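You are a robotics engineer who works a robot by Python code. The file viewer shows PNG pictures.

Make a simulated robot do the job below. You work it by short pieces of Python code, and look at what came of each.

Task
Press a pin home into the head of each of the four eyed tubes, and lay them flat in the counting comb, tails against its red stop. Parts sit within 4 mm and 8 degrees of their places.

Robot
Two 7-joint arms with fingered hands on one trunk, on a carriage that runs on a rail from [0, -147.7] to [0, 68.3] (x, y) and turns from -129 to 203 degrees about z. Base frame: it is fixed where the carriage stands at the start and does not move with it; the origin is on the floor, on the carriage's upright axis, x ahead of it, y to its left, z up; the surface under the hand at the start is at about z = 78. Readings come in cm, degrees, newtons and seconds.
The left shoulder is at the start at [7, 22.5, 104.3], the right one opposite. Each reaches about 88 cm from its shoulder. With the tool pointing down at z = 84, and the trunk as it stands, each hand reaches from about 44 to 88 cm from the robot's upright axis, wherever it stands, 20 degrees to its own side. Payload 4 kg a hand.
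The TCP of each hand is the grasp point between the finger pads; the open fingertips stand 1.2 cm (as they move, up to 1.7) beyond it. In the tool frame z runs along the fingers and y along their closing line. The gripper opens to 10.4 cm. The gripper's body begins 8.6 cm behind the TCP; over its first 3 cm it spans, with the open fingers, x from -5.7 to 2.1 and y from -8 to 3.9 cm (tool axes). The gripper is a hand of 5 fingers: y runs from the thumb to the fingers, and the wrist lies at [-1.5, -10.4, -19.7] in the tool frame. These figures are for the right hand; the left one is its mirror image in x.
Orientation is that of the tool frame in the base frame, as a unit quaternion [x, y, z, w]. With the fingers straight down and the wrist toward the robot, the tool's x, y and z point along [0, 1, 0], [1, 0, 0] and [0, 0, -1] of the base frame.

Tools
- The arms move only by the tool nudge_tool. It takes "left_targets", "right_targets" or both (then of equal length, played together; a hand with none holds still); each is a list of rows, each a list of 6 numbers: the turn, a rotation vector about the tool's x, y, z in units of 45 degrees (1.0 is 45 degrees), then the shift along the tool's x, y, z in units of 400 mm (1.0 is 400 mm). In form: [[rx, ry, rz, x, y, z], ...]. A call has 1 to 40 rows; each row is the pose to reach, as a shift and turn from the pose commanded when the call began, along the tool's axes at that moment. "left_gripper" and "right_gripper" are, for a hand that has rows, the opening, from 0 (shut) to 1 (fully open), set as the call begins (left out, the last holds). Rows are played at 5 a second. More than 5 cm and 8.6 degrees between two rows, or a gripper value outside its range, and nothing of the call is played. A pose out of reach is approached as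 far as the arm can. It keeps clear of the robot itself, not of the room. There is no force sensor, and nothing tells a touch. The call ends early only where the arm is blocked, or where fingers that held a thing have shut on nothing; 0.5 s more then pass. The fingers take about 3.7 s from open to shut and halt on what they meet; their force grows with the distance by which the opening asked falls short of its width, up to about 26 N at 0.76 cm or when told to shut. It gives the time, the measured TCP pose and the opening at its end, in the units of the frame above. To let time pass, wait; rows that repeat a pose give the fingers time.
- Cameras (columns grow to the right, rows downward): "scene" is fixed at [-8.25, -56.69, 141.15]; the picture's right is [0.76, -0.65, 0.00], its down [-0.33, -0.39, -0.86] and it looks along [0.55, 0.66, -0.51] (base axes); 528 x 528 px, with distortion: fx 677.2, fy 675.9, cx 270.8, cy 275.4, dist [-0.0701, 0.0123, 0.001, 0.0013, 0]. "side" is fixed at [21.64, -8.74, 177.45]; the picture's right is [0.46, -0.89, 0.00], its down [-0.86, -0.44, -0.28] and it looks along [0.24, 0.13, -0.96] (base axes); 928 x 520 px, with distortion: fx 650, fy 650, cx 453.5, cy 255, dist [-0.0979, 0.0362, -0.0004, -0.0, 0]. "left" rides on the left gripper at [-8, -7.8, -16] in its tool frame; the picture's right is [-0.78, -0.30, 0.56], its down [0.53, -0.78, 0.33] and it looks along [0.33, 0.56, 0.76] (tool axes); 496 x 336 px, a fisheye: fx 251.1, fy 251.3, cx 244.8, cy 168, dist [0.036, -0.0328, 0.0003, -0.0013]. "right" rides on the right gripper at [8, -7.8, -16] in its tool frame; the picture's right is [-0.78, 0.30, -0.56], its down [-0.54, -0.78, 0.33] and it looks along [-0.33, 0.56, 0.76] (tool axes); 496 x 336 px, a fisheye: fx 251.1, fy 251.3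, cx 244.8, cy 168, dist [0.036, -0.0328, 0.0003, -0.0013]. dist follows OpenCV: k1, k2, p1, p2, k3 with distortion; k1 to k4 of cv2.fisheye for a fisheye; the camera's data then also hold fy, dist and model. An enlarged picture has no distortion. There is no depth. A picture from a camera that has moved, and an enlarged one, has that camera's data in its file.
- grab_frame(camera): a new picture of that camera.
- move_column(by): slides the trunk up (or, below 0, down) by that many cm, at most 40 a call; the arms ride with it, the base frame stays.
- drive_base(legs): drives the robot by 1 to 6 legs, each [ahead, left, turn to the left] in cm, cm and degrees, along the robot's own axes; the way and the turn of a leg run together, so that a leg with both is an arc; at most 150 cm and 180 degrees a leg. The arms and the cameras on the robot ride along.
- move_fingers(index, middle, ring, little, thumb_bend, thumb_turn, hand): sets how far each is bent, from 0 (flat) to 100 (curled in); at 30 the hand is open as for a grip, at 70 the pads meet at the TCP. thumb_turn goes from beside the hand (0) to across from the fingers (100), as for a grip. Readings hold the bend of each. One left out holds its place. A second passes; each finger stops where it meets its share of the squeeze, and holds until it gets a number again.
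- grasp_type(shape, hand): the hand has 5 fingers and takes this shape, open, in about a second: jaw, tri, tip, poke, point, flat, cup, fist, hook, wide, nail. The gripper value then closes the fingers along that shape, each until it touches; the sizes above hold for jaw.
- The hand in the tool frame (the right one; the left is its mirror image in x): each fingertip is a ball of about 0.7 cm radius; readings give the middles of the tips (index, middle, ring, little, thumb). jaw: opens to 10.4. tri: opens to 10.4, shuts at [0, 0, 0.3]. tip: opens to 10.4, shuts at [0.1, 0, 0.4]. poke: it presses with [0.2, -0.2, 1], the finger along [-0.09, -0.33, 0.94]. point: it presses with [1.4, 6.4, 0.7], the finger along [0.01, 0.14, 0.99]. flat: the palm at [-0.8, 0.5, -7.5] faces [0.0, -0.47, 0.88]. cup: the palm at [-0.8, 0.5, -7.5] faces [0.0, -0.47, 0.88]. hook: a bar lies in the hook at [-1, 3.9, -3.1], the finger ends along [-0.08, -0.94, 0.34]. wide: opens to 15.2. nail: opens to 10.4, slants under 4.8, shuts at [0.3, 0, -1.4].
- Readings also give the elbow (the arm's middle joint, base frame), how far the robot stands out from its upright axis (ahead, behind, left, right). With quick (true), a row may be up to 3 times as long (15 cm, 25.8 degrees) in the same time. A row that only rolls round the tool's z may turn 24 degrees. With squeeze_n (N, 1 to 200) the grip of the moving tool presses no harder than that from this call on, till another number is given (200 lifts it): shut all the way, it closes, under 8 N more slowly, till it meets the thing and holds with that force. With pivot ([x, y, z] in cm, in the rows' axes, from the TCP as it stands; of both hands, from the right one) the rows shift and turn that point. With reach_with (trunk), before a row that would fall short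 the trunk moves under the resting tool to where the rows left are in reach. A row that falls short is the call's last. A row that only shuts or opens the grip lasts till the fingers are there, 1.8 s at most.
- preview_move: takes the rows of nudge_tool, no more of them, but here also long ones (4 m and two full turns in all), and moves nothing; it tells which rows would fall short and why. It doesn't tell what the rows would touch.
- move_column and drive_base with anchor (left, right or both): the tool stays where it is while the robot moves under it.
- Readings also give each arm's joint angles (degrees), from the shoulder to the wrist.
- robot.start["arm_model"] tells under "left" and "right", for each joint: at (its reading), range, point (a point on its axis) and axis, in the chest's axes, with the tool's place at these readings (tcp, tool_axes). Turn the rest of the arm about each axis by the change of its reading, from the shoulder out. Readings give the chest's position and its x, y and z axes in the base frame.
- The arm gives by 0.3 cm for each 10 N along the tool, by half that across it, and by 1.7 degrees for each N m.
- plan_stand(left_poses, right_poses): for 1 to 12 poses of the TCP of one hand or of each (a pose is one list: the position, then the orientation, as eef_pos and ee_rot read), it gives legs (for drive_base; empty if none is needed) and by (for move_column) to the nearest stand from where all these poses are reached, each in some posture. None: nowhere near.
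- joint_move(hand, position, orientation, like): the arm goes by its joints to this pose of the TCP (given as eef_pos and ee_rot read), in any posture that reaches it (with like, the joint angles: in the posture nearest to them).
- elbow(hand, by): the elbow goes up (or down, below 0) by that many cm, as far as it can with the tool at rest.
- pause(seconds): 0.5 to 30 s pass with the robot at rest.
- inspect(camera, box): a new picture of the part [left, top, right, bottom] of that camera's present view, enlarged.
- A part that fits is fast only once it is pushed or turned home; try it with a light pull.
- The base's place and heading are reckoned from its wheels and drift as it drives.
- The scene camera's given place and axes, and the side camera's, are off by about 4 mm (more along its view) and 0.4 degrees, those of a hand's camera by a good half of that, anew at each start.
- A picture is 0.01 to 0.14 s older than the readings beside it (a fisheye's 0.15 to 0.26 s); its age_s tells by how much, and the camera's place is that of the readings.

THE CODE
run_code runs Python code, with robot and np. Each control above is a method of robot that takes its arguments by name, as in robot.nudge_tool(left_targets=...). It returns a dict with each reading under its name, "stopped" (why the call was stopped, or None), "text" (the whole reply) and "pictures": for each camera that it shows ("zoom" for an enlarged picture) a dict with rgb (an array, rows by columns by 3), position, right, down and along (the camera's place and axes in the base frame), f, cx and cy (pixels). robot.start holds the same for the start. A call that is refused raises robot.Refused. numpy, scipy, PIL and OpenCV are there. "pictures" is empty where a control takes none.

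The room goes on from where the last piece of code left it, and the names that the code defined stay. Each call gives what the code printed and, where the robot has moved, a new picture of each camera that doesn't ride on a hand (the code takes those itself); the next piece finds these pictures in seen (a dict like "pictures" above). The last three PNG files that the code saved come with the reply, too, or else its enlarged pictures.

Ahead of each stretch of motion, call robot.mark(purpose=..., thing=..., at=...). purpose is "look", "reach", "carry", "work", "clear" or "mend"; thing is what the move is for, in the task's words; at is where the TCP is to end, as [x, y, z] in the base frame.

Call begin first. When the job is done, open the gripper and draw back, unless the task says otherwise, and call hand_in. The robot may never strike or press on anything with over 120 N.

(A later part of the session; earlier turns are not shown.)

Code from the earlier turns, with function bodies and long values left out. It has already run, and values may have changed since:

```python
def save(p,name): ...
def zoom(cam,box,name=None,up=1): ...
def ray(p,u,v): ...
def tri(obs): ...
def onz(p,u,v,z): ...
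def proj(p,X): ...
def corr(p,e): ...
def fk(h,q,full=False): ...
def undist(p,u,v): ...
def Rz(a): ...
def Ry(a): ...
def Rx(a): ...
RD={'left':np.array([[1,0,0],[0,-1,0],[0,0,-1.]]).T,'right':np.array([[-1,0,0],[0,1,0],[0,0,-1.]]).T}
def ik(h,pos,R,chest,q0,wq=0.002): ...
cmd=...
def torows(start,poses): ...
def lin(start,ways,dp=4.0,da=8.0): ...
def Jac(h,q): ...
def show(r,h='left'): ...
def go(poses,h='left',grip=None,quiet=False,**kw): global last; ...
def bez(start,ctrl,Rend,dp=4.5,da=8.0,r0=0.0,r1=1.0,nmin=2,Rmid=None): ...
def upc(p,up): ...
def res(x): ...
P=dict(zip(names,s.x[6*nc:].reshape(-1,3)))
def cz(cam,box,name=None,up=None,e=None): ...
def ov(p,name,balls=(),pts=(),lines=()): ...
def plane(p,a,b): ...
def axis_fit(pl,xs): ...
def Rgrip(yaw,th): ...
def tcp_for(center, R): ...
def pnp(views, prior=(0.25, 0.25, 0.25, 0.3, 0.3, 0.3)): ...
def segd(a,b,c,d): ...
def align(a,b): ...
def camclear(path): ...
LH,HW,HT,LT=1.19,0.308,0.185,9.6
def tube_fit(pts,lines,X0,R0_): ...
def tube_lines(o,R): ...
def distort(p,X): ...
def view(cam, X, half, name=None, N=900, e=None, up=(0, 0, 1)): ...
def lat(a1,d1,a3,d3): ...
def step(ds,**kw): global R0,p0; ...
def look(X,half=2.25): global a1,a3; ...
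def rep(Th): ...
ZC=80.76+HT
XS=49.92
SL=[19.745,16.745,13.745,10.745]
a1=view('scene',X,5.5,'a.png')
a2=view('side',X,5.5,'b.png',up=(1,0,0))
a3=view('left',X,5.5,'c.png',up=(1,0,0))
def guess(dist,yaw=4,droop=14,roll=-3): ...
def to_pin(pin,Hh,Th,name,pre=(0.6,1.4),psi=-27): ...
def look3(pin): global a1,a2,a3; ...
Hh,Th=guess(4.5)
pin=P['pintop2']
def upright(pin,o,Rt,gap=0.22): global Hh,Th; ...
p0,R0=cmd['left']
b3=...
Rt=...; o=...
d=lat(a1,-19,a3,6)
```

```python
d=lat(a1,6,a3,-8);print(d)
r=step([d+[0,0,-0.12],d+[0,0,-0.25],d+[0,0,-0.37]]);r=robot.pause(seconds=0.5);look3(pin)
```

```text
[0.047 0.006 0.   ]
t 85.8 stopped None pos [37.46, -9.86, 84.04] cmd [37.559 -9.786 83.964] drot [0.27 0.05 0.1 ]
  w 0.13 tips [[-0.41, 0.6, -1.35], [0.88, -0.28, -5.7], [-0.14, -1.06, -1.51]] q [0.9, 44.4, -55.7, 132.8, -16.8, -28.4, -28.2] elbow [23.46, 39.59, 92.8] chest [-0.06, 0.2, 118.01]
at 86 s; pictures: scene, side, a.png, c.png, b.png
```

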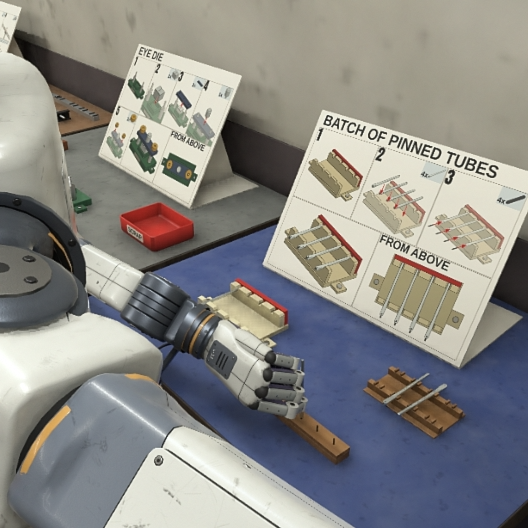

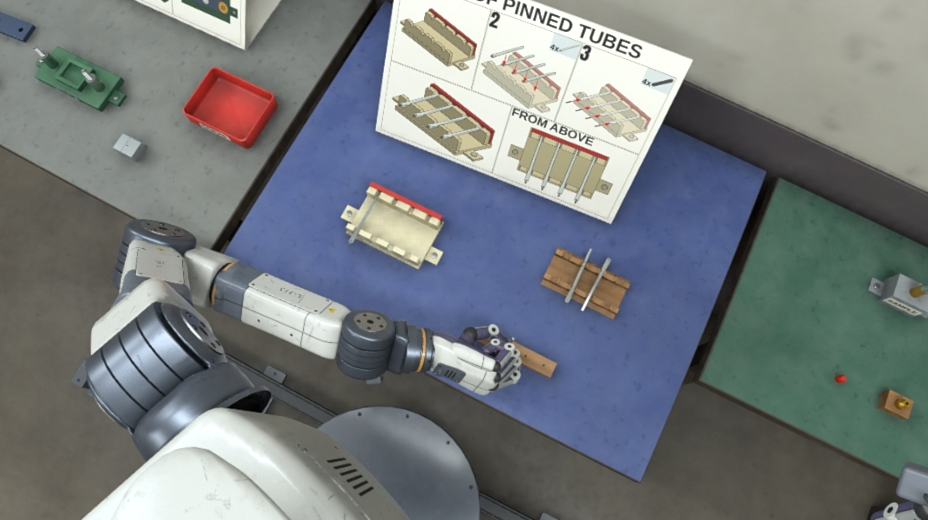

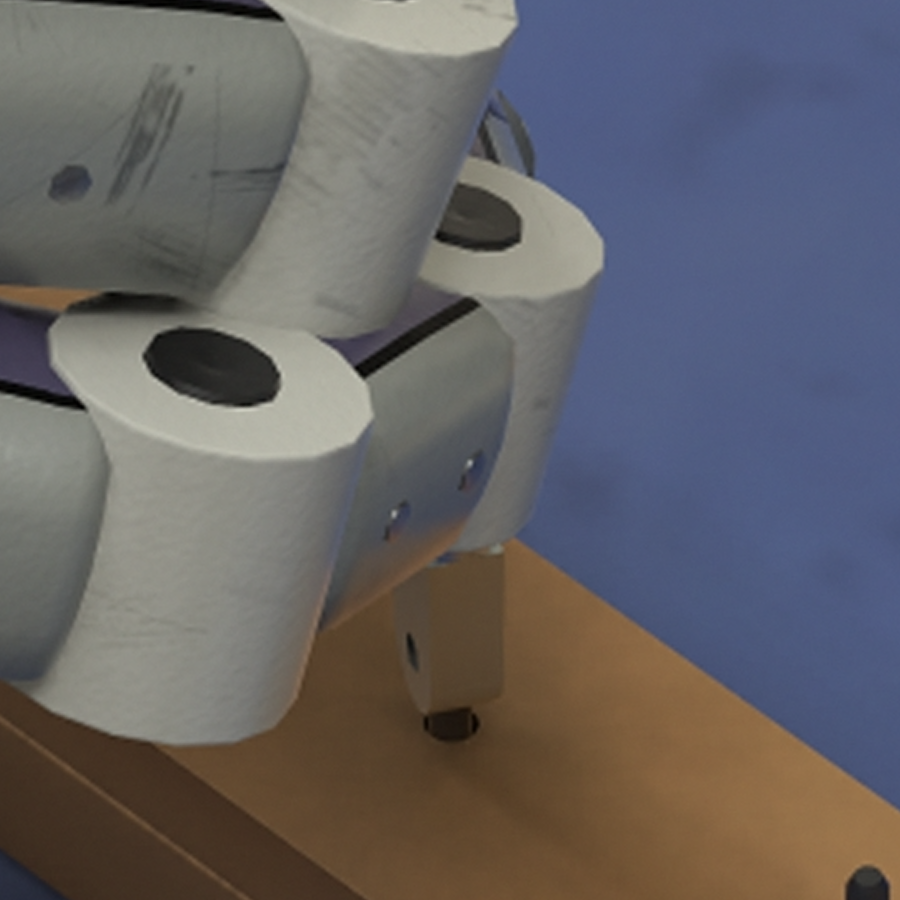

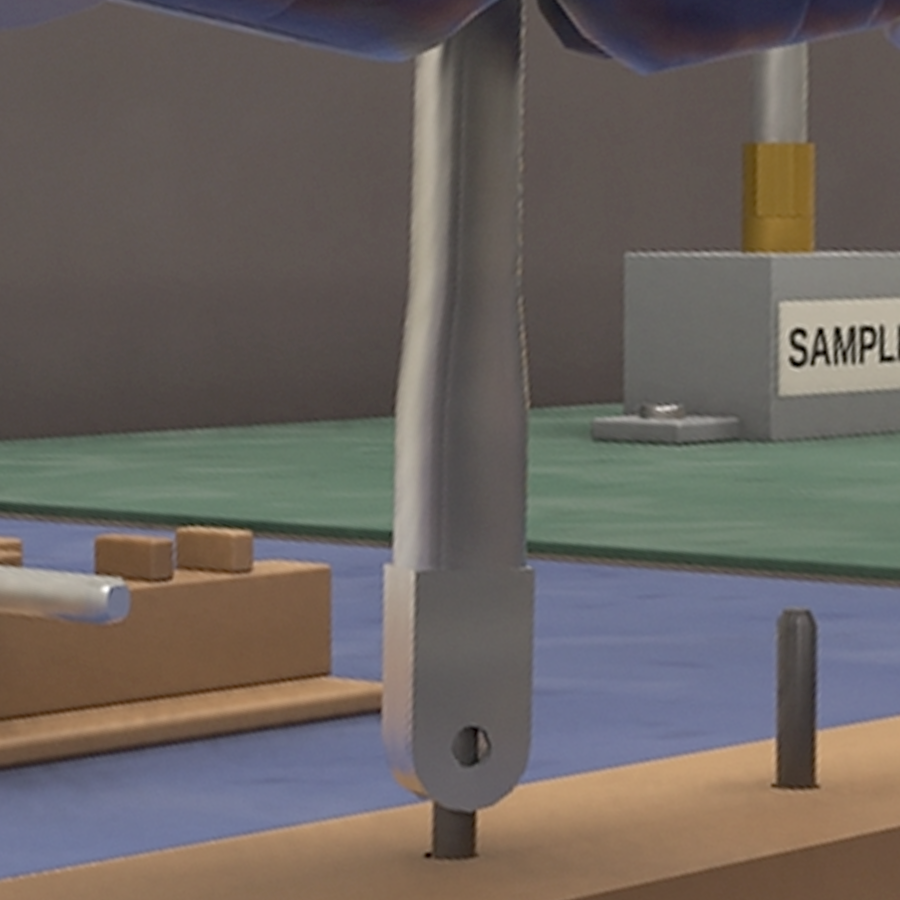

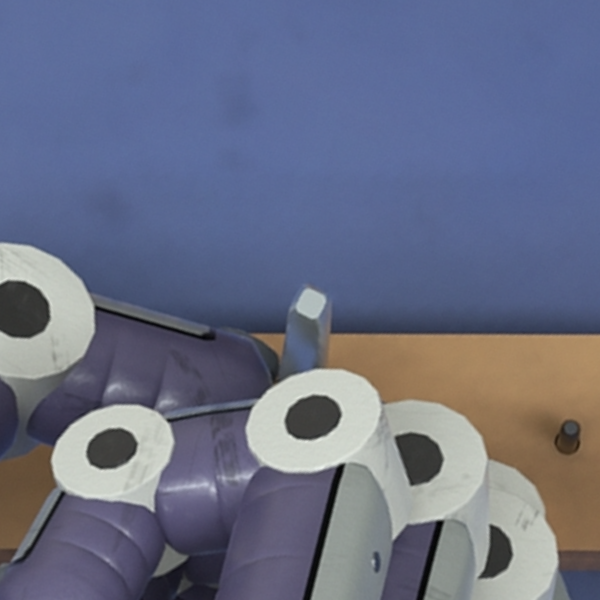

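```python
d=lat(a1,4,a3,-6);print(d)
r=step([d+[0,0,-0.02],d+[0,0,-0.06],d+[0,0,-0.14],d+[0,0,-0.24],d+[0,0,-0.32]],squeeze_n=8);r=robot.pause(seconds=0.5);show(r);look3(pin)
```

```text
[0.034 0.007 0.   ]
t 87.6 stopped None pos [37.49, -9.78, 83.74] cmd [37.593 -9.78  83.644] drot [ 0.24 -0.1   0.09]
  w 0.0 tips [[-0.42, 0.64, -1.3], [0.91, -0.27, -5.88], [-0.29, -1.03, -1.43]] q [0.7, 44.3, -55.5, 132.3, -17.1, -27.9, -28.1] elbow [23.22, 39.43, 92.73] chest [-0.06, 0.2, 118.01]
t 88.1 stopped None pos [37.49, -9.78, 83.74] cmd [37.593 -9.78  83.644] drot [0.27 0.05 0.1 ]
  w 0.0 tips [[-0.42, 0.64, -1.3], [0.91, -0.27, -5.88], [-0.29, -1.03, -1.43]] q [0.7, 44.3, -55.5, 132.3, -17.1, -27.9, -28.1] elbow [23.22, 39.43, 92.73] chest [-0.07, 0.2, 118.02]
at 88 s; pictures: scene, side, a.png, c.png, b.png
```

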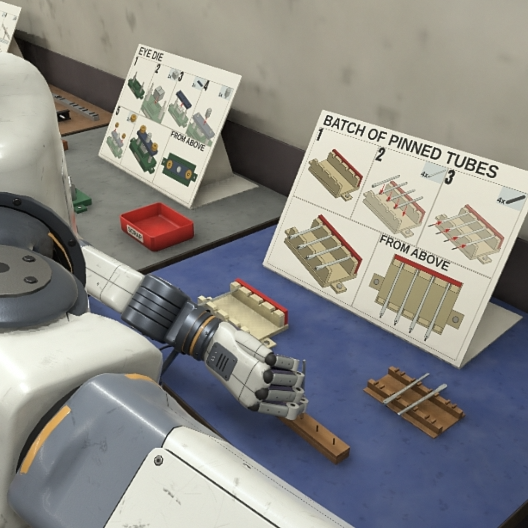

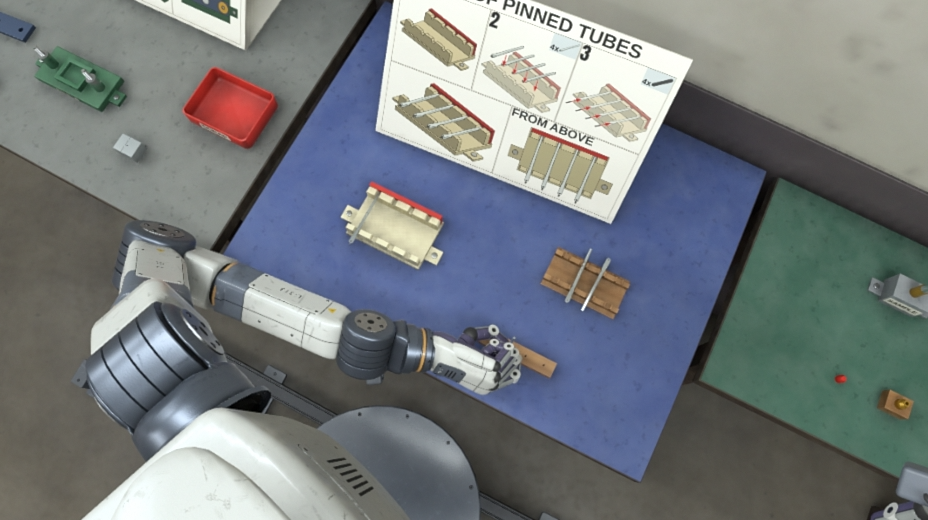

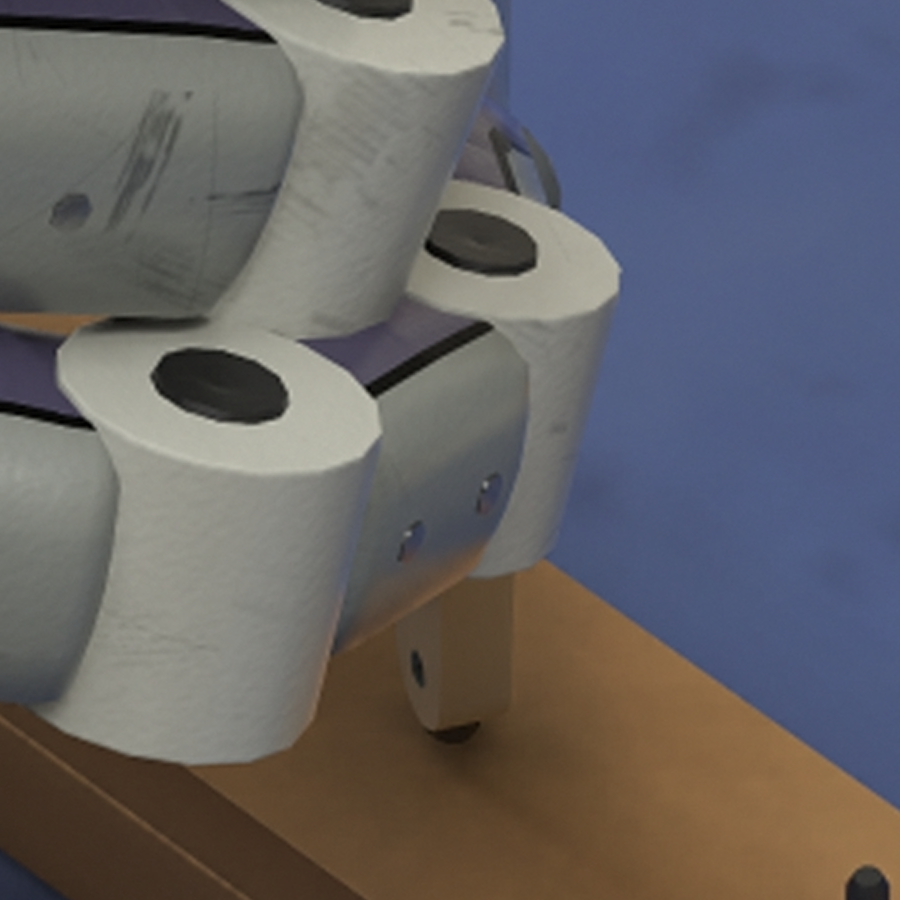

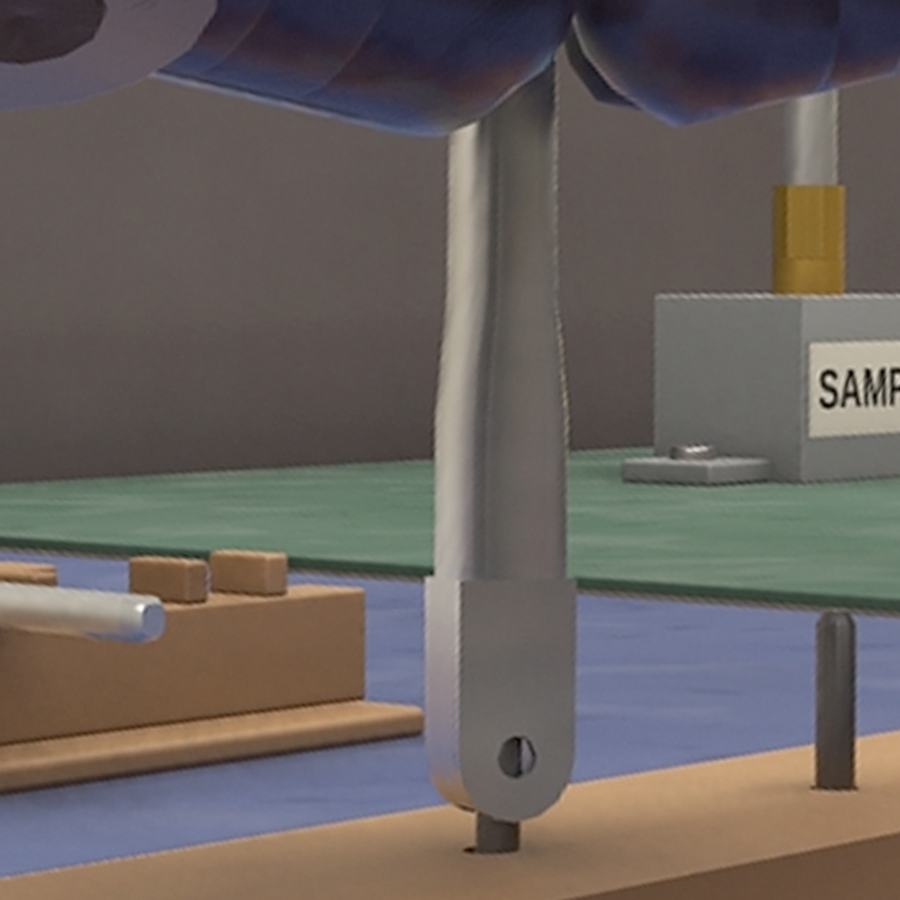

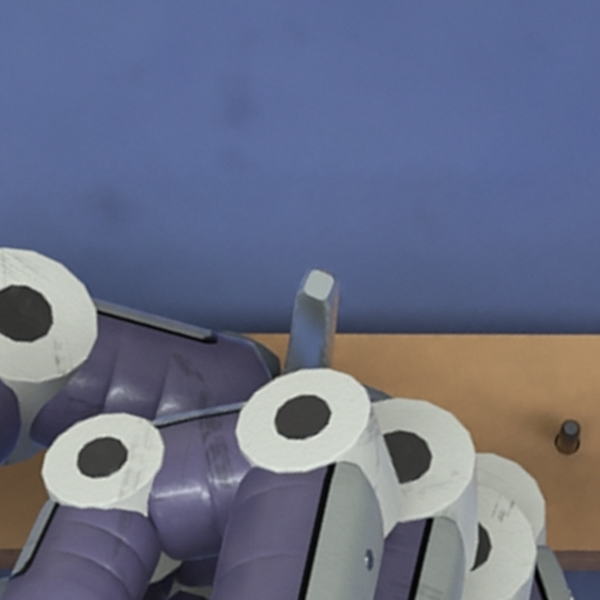

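```python
d=lat(a1,-4,a3,-6)
r=step([d+[0,0,0.08],d+[0,0,0.2],d+[0,0,0.42],d+[0,0,0.66]],squeeze_n=6);r=robot.pause(seconds=0.5);show(r);look3(pin)
```

```text
t 89.2 stopped None pos [37.62, -9.7, 84.22] cmd [37.6   -9.743 84.304] drot [ 0.35 -0.06  0.17]
  w 0.0 tips [[-0.42, 0.64, -1.3], [0.91, -0.27, -5.88], [-0.36, -1.0, -1.51]] q [1.3, 44.7, -55.7, 133.2, -16.3, -28.8, -28.2] elbow [23.74, 39.48, 92.67] chest [-0.04, 0.2, 118.01]
t 89.7 stopped None pos [37.62, -9.72, 84.24] cmd [37.6   -9.743 84.304] drot [ 0.24 -0.1   0.09]
  w 0.0 tips [[-0.42, 0.64, -1.3], [0.91, -0.27, -5.88], [-0.36, -1.0, -1.51]] q [1.3, 44.7, -55.7, 133.2, -16.3, -28.7, -28.2] elbow [23.74, 39.48, 92.67] chest [-0.04, 0.2, 118.01]
at 90 s; pictures: scene, side, a.png, c.png, b.png
```

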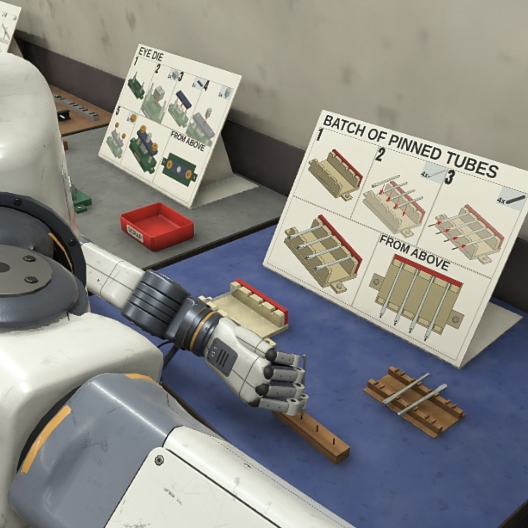

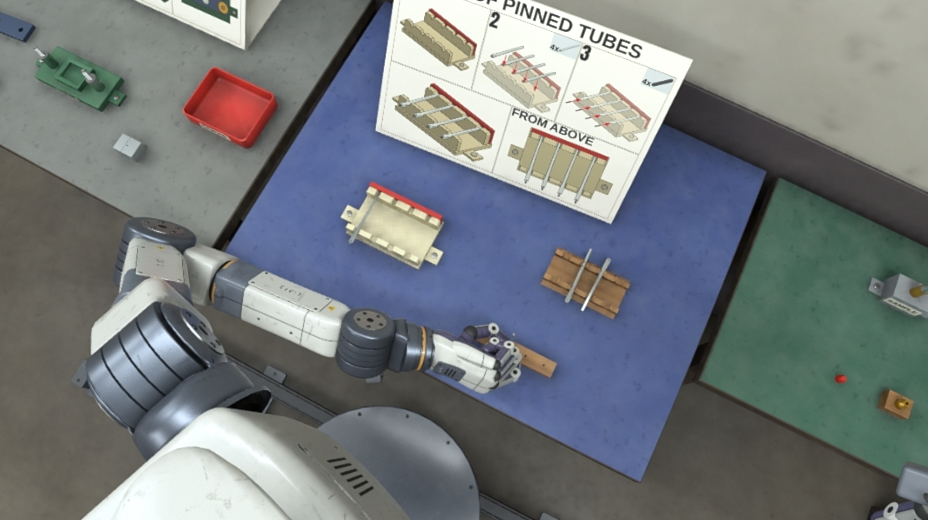

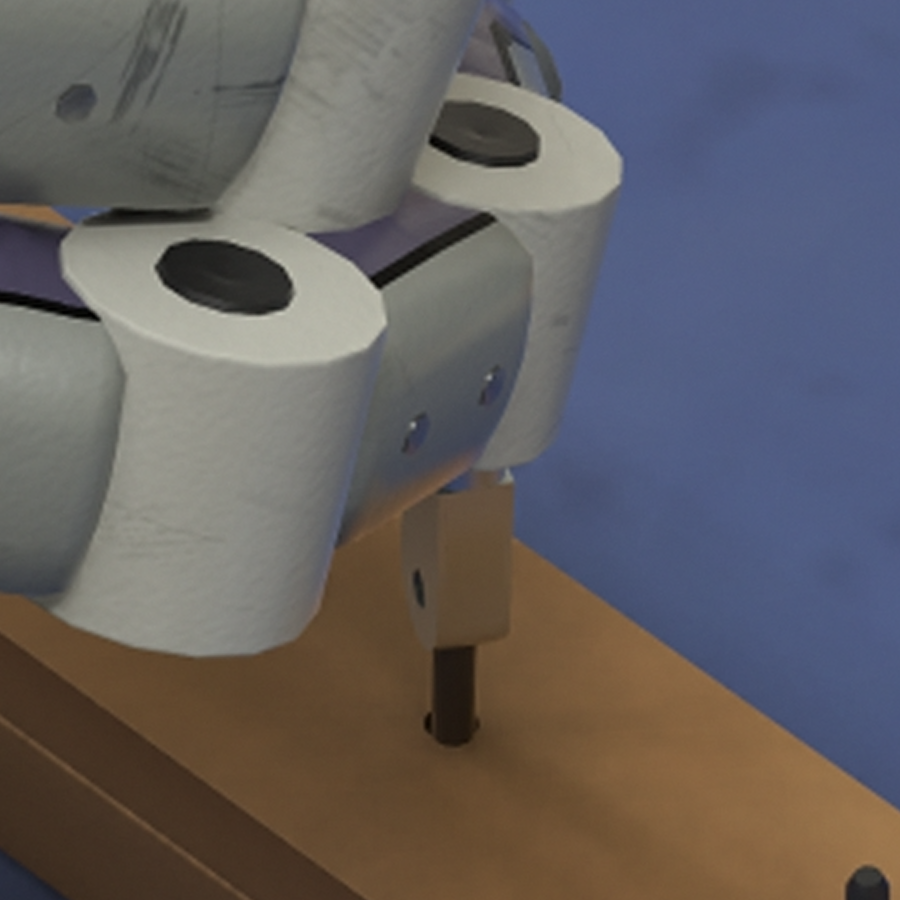

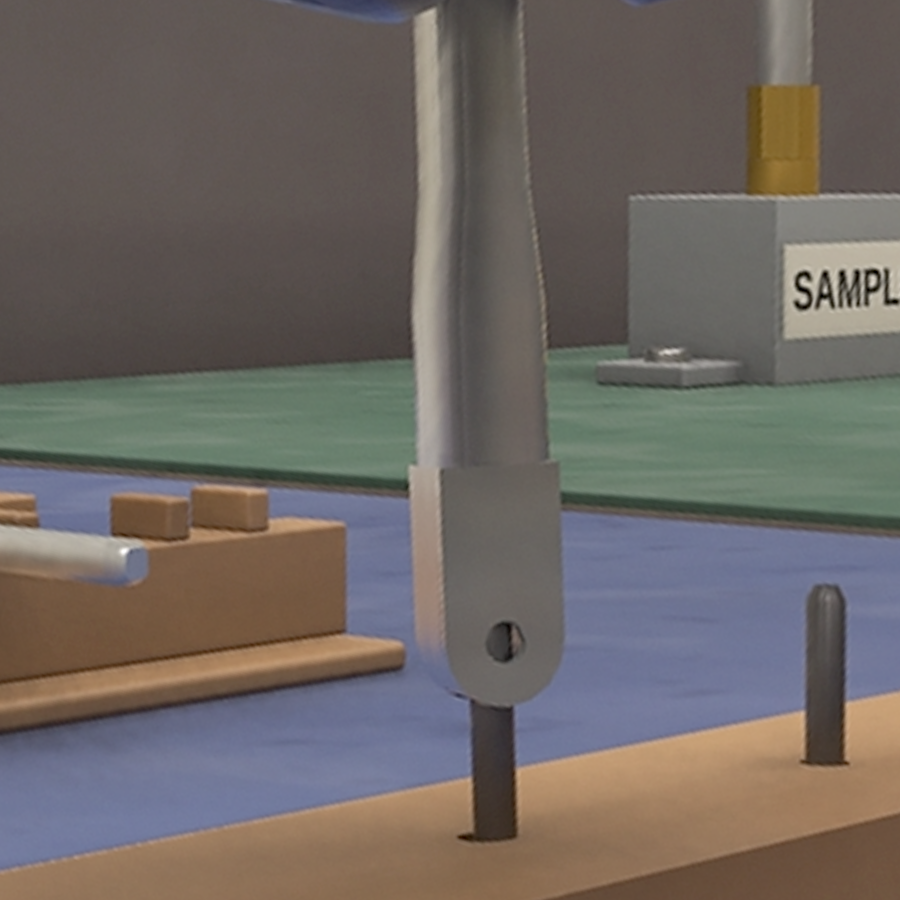

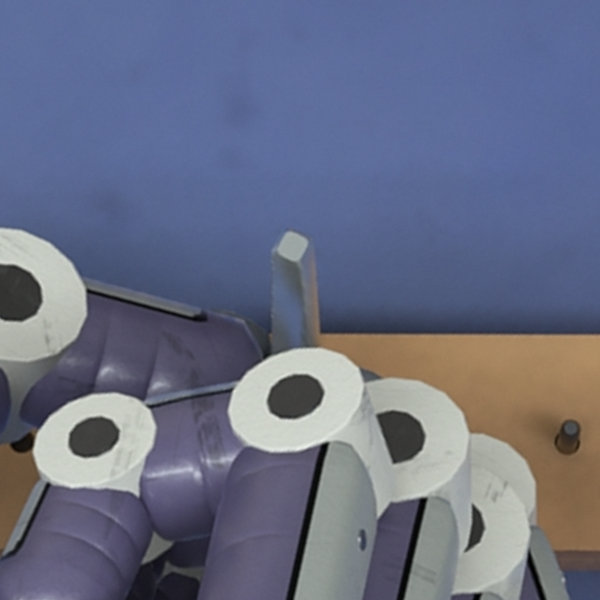

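```python
r=step([[0,0,0.2],[0,0,0.4]]);r=robot.pause(seconds=0.5);show(r);look3(pin)
```

```text
t 90.6 stopped None pos [37.57, -9.71, 84.66] cmd [37.6   -9.743 84.704] drot [ 0.24 -0.1   0.09]
  w 0.0 tips [[-0.42, 0.64, -1.3], [0.91, -0.27, -5.88], [-0.28, -1.07, -1.44]] q [1.7, 44.9, -55.8, 133.9, -15.8, -29.5, -28.4] elbow [24.05, 39.61, 92.94] chest [-0.05, 0.2, 118.01]
t 91.1 stopped None pos [37.59, -9.73, 84.66] cmd [37.6   -9.743 84.704] drot [ 0.24 -0.1   0.09]
  w 0.0 tips [[-0.42, 0.64, -1.3], [0.91, -0.27, -5.88], [-0.28, -1.07, -1.44]] q [1.7, 44.9, -55.8, 133.9, -15.8, -29.5, -28.4] elbow [24.05, 39.61, 92.94] chest [-0.04, 0.2, 118.01]
at 91 s; pictures: scene, side, a.png, c.png, b.png
```

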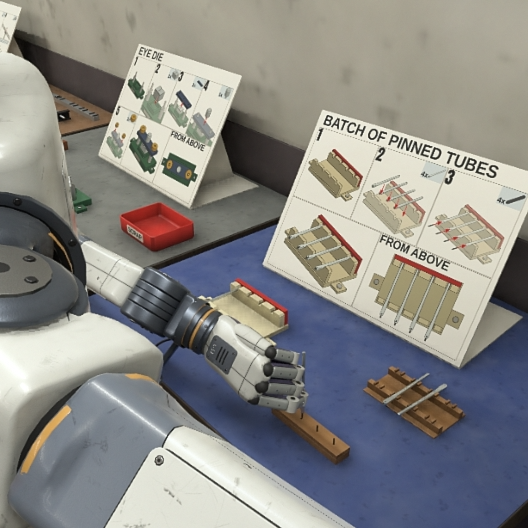

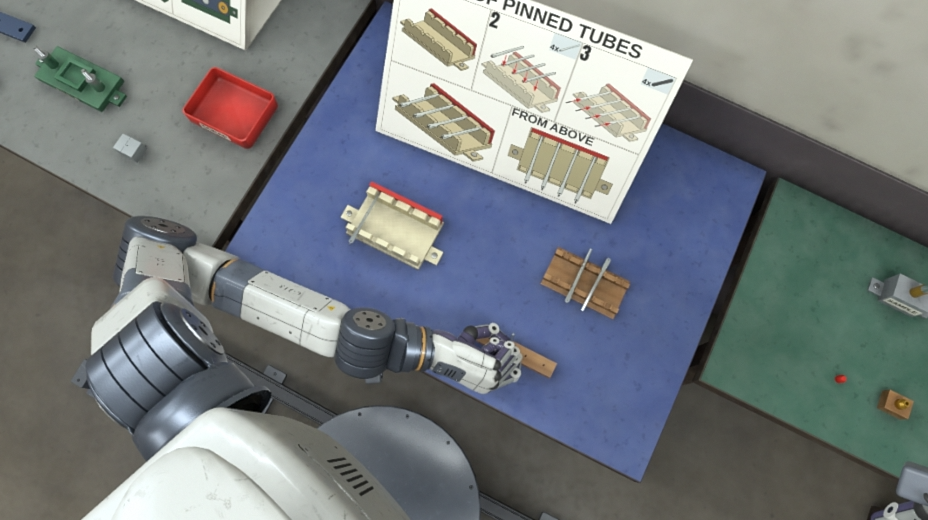

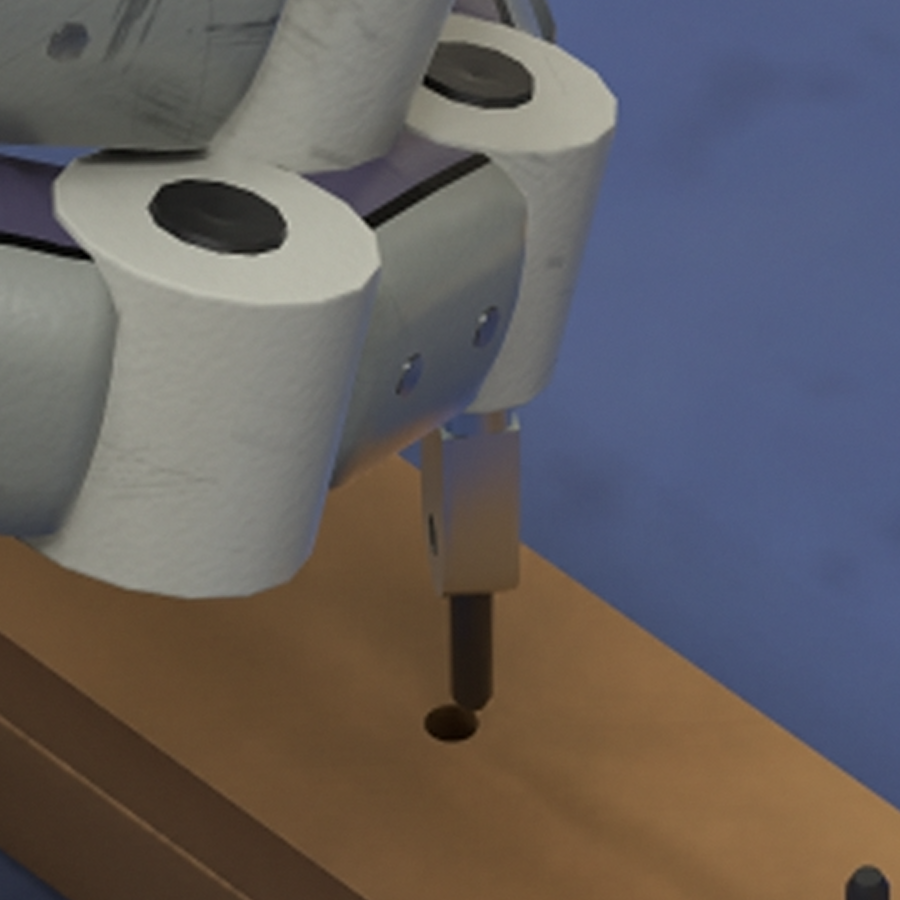

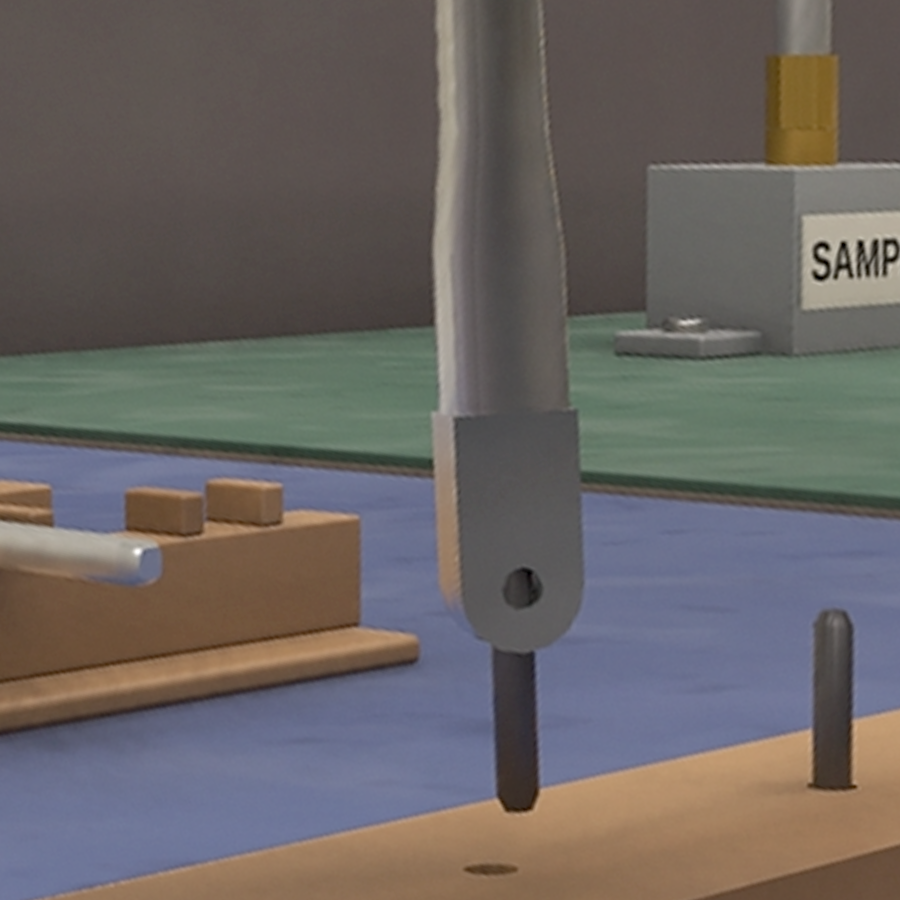

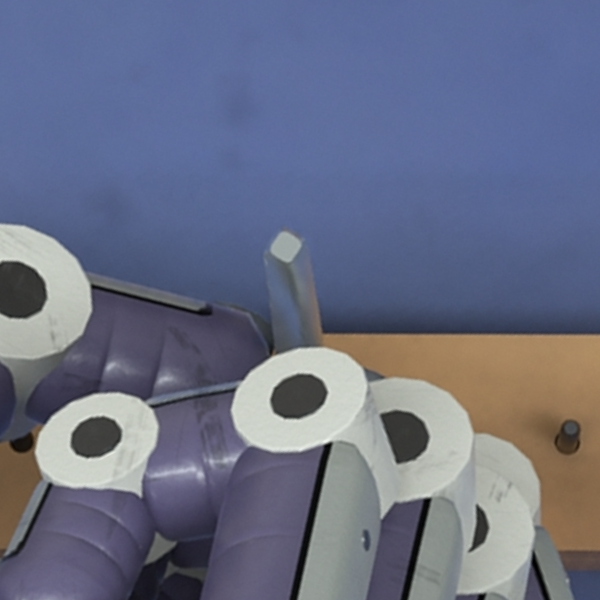

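```python
p0,R0=cmd['left']
b3=corr(a3,pnp([(a3,P['pinbot2'],491,869),(a3,P['pintop3'],833,610),(a3,P['pinbot3'],833,787)]))
o,Rt=tube_fit([(b3,(HW,0,-HT),522,588),(b3,(LH,HW,-HT),578,409),(b3,(LH,-HW,-HT),456,417),(b3,(LH,-HW,HT),431,411),(b3,(-0.8,0,0),520,810),
  (a1,(LH,HW,-HT),442,439),(a1,(LH,HW,HT),520,430),(a2,(LT,0,0),287,247)],[(b3,487,10),(a1,471,690)],p0+R0@Hh,R0@Th)
Hh=R0.T@(o-p0);Th=R0.T@Rt;rep(Th)
def pinchpt(Hh,Th):
    s=(np.array([-0.37,-0.22,-0.9])-Hh)@Th[:,0];return s,Hh+s*Th[:,0]
def to_comb(slot,name,th=17,pre=()):
    p0,R0=cmd['left'];s,Pp=pinchpt(Hh,Th);print('pinch',s,Pp)
    dr=-np.degrees(np.arcsin(Th[2,0]))
    Rl=Ry(min(th-dr,0))@RD['left']@Th.T
    tgt=np.array([XS-LT-0.4+s,slot,ZC+1.5])-Rl@Pp
    up=[(p0+[0,0,z],R0) for z in pre];st=up[-1] if up else (p0,R0)
    path=up+bez(st,[st[0]+[0,0,4],tgt+[-1,-3,4.5],tgt],Rl,r0=0.04,r1=0.93,da=7.5,dp=3)
    print(len(path),camclear(path));print(np.round([p+R@(Hh-0.8*Th[:,0]) for p,R in path],1).tolist())
    pv=robot.preview_move(left_targets=torows(cmd['left'],path));print(pv['text'])
    if 'every row is in reach' in pv['text']:
        robot.mark(purpose='carry',thing=name,at=list(map(float,tgt+[0.4,0,-1.5])))
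        go(path);robot.pause(seconds=0.5)
def lookc(slot,dz=0.8):
    global a1,a2,a3
    X=np.array([45,slot,ZC+dz])
    a1=view('scene',X,6.3,'a.png');a2=view('side',X,6.3,'b.png',up=(1,0,0));a3=view('left',X,6.3,'c.png',up=(1,0,0))
to_comb(SL[1],'second pinned tube to the comb');lookc(SL[1])
```

```text
pnp [-0.177 -0.189  0.054  0.105 -0.08   0.019] res 0.38
fit res [-0.     0.009 -0.022  0.002  0.001  0.003  0.011  0.005 -0.009 -0.038  0.015  0.017 -0.011  0.01  -0.003 -0.002  0.003 -0.011]
in hand: yaw 1.6 droop 24.4 roll -4.6
pinch 3.910166887646557 [-0.241 -0.22  -0.616]
18 [ 5.   5.9  7.5  9.3 11.1 13.  14.8 16.5 18.1 19.5 20.6 21.4 21.8 22.1 22.1 21.8 21.4 21. ]
[[37.0, -9.4, 80.3], [36.9, -9.1, 80.7], [36.7, -8.5, 81.2], [36.5, -7.6, 81.7], [36.3, -6.2, 82.2], [36.3, -4.4, 82.6], [36.4, -2.2, 83.0], [36.5, 0.3, 83.3], [36.7, 3.0, 83.5], [37.0, 5.7, 83.6], [37.4, 8.3, 83.6], [37.8, 10.6, 83.5], [38.1, 12.6, 83.3], [38.4, 14.1, 83.2], [38.7, 15.2, 82.9], [38.9, 16.0, 82.6], [39.1, 16.5, 82.2], [39.2, 16.7, 81.8]]
every row is in reach
left fingertips at the last pose, as now bent (base frame): [[43.9, 15.9, 83.0], [46.4, 16.6, 87.1], [48.1, 16.8, 87.3], [49.5, 16.9, 87.5], [43.9, 17.5, 83.3]]
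t 95.0 stopped None pos [43.85, 16.55, 81.75] cmd [43.889 16.586 81.769] drot [ 0.15 -0.   -0.15]
  w 0.01 tips [[-0.42, 0.64, -1.3], [0.91, -0.27, -5.88], [-0.34, -1.13, -1.53]] q [26.0, 78.1, -49.5, 111.0, 106.8, -59.1, -45.3] elbow [29.98, 48.24, 111.21] chest [-0.03, 0.2, 118.01]
at 96 s; pictures: scene, side, a.png, b.png, c.png
```

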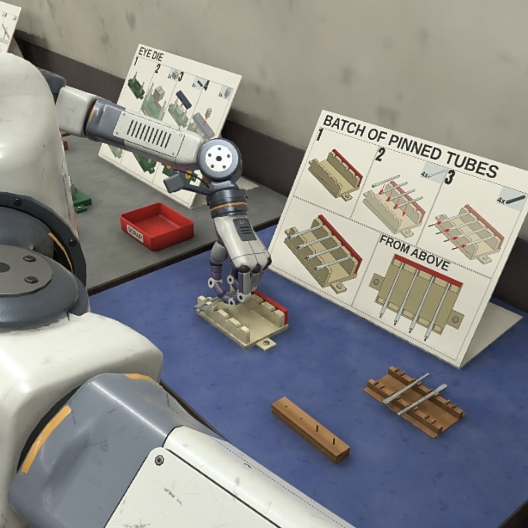

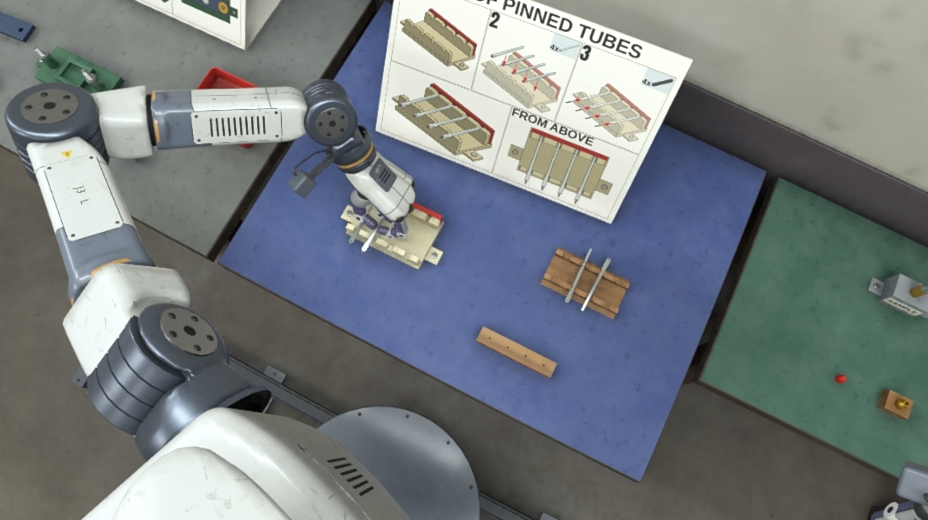

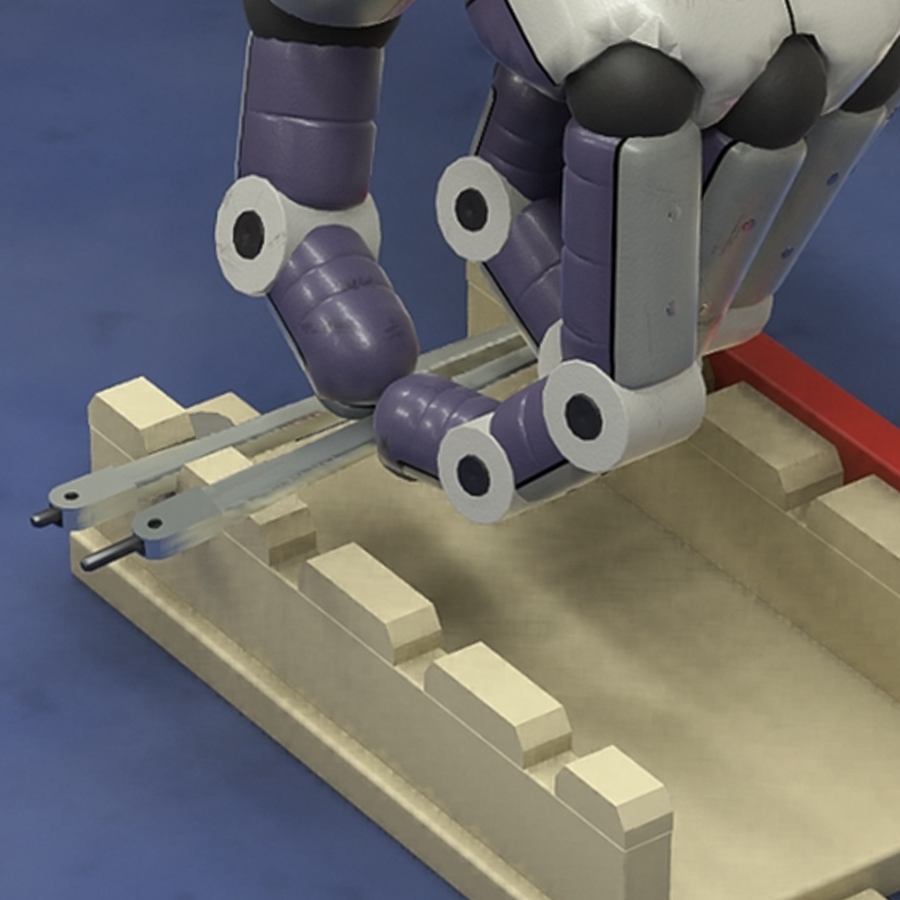

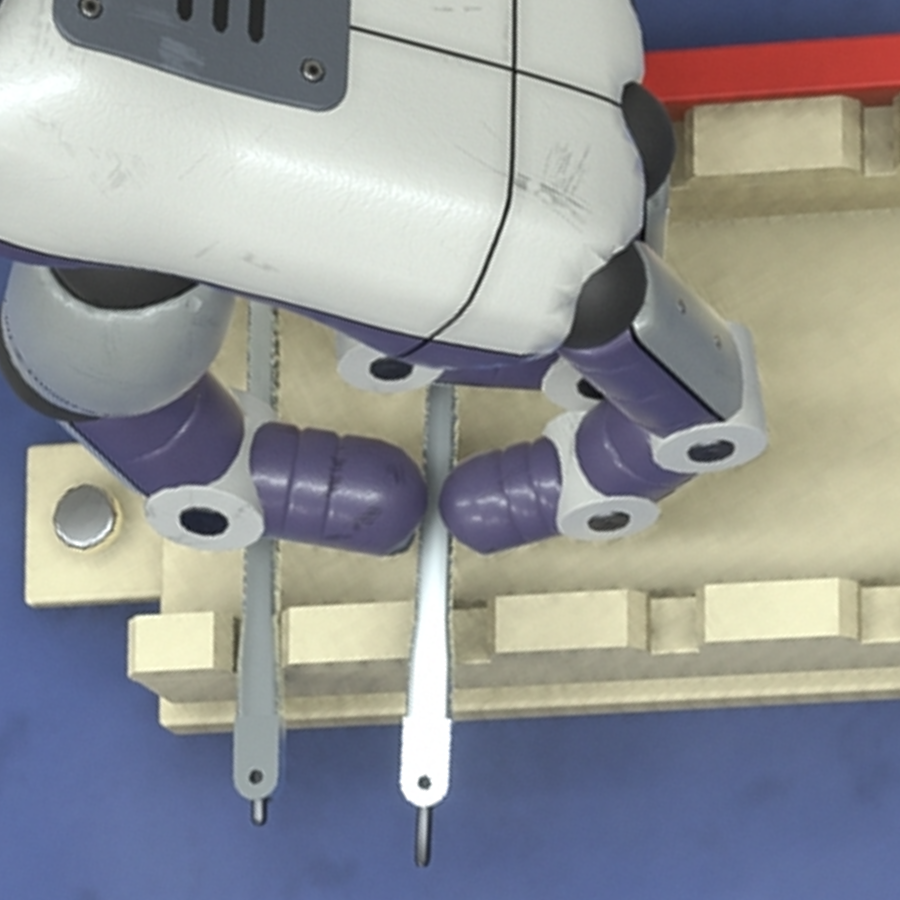

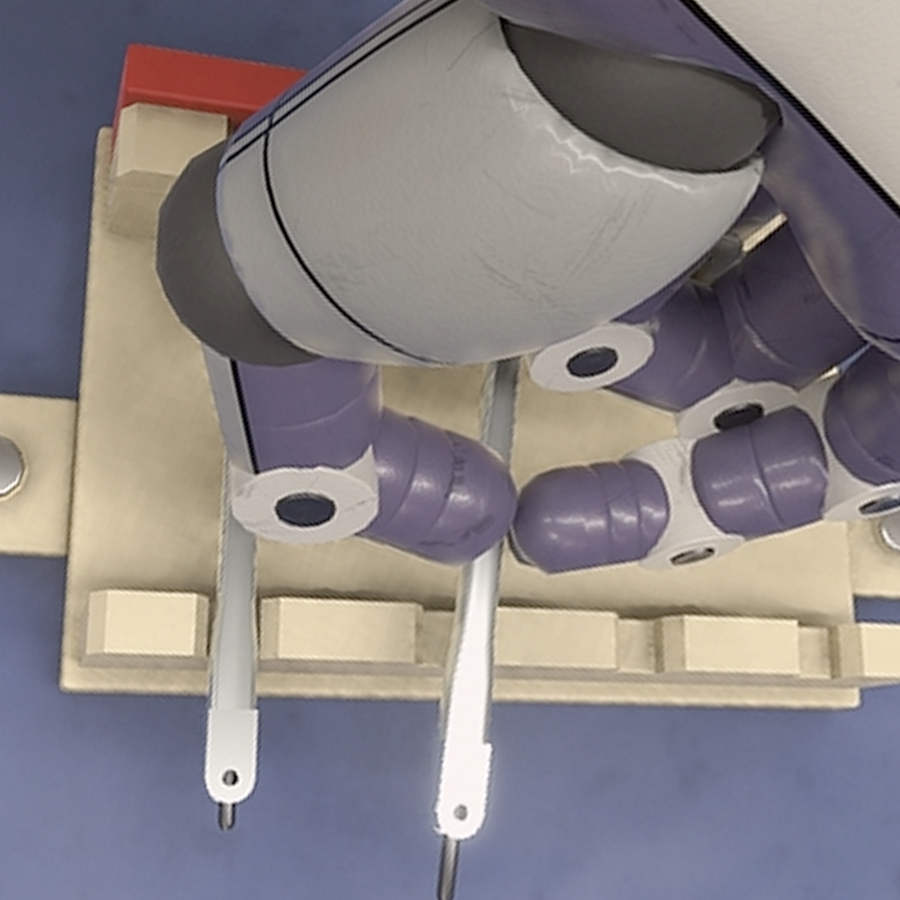

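View /tmp

```text
4.0K	/tmp
```

```python
import inspect
eA,e_=tri([(a1,71,495),(a2,256,777)]);print(eA,e_)
iD,e_=tri([(a1,473,475),(a2,608,521)]);print(iD,e_)
tI,e_=tri([(a1,248,235),(a2,204,521)]);print(tI,e_)
eB,e_=tri([(a1,154,523),(a2,424,782)]);print(eB,e_)
ptip,e_=tri([(a1,85,565),(a2,422,864)]);print(ptip,e_)
ee=pnp([(a3,eA,230,778),(a3,iD,694,555),(a3,tI,306,510),(a3,eB,460,812)]);b3=corr(a3,ee)
p0,R0=cmd['left']
o,Rt=tube_fit([(a1,(HW,0,-HT),154,523),(a2,(HW,0,-HT),424,782),(b3,(HW,0,-HT),460,812),(a1,(-.8,0,0),85,565),(a2,(-.8,0,0),422,864),(b3,(LH,HW,-HT),492,745)],[(a1,535,355),(a1,372,432),(a2,441,392),(a2,435,570),(b3,503,368),(b3,481,580)],p0+R0@Hh,R0@Th)
print(o,Rt,o+LT*Rt[:,0]);rep(R0.T@Rt)
for p,n in[(a1,'a.png'),(a2,'b.png'),(b3,'c.png')]: ov(p,n,lines=tube_lines(o,Rt))
```

```text
[40.608 19.74  81.086] [0.004, 0.004]
[43.476 14.097 83.329] [0.005, 0.005]
[43.549 19.533 84.412] [0.011, 0.011]
[40.182 16.98  82.275] [0.008, 0.008]
[39.104 17.091 81.947] [0.0, 0.0]
pnp [-0.194 -0.086  0.081 -0.054 -0.041 -0.104] res 0.52
fit res [ 0.003 -0.005 -0.006  0.01   0.011  0.012  0.01   0.001  0.013 -0.005 -0.02  -0.005  0.011 -0.003 -0.005 -0.014  0.014 -0.003]
[39.898 17.017 82.059] [[ 0.988 -0.062  0.139]
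 [-0.074 -0.994  0.08 ]
 [ 0.133 -0.09  -0.987]] [49.387 16.31  83.335]
in hand: yaw 5.8 droop 24.9 roll 2.0
at 96 s; pictures: a.png, b.png, c.png
```

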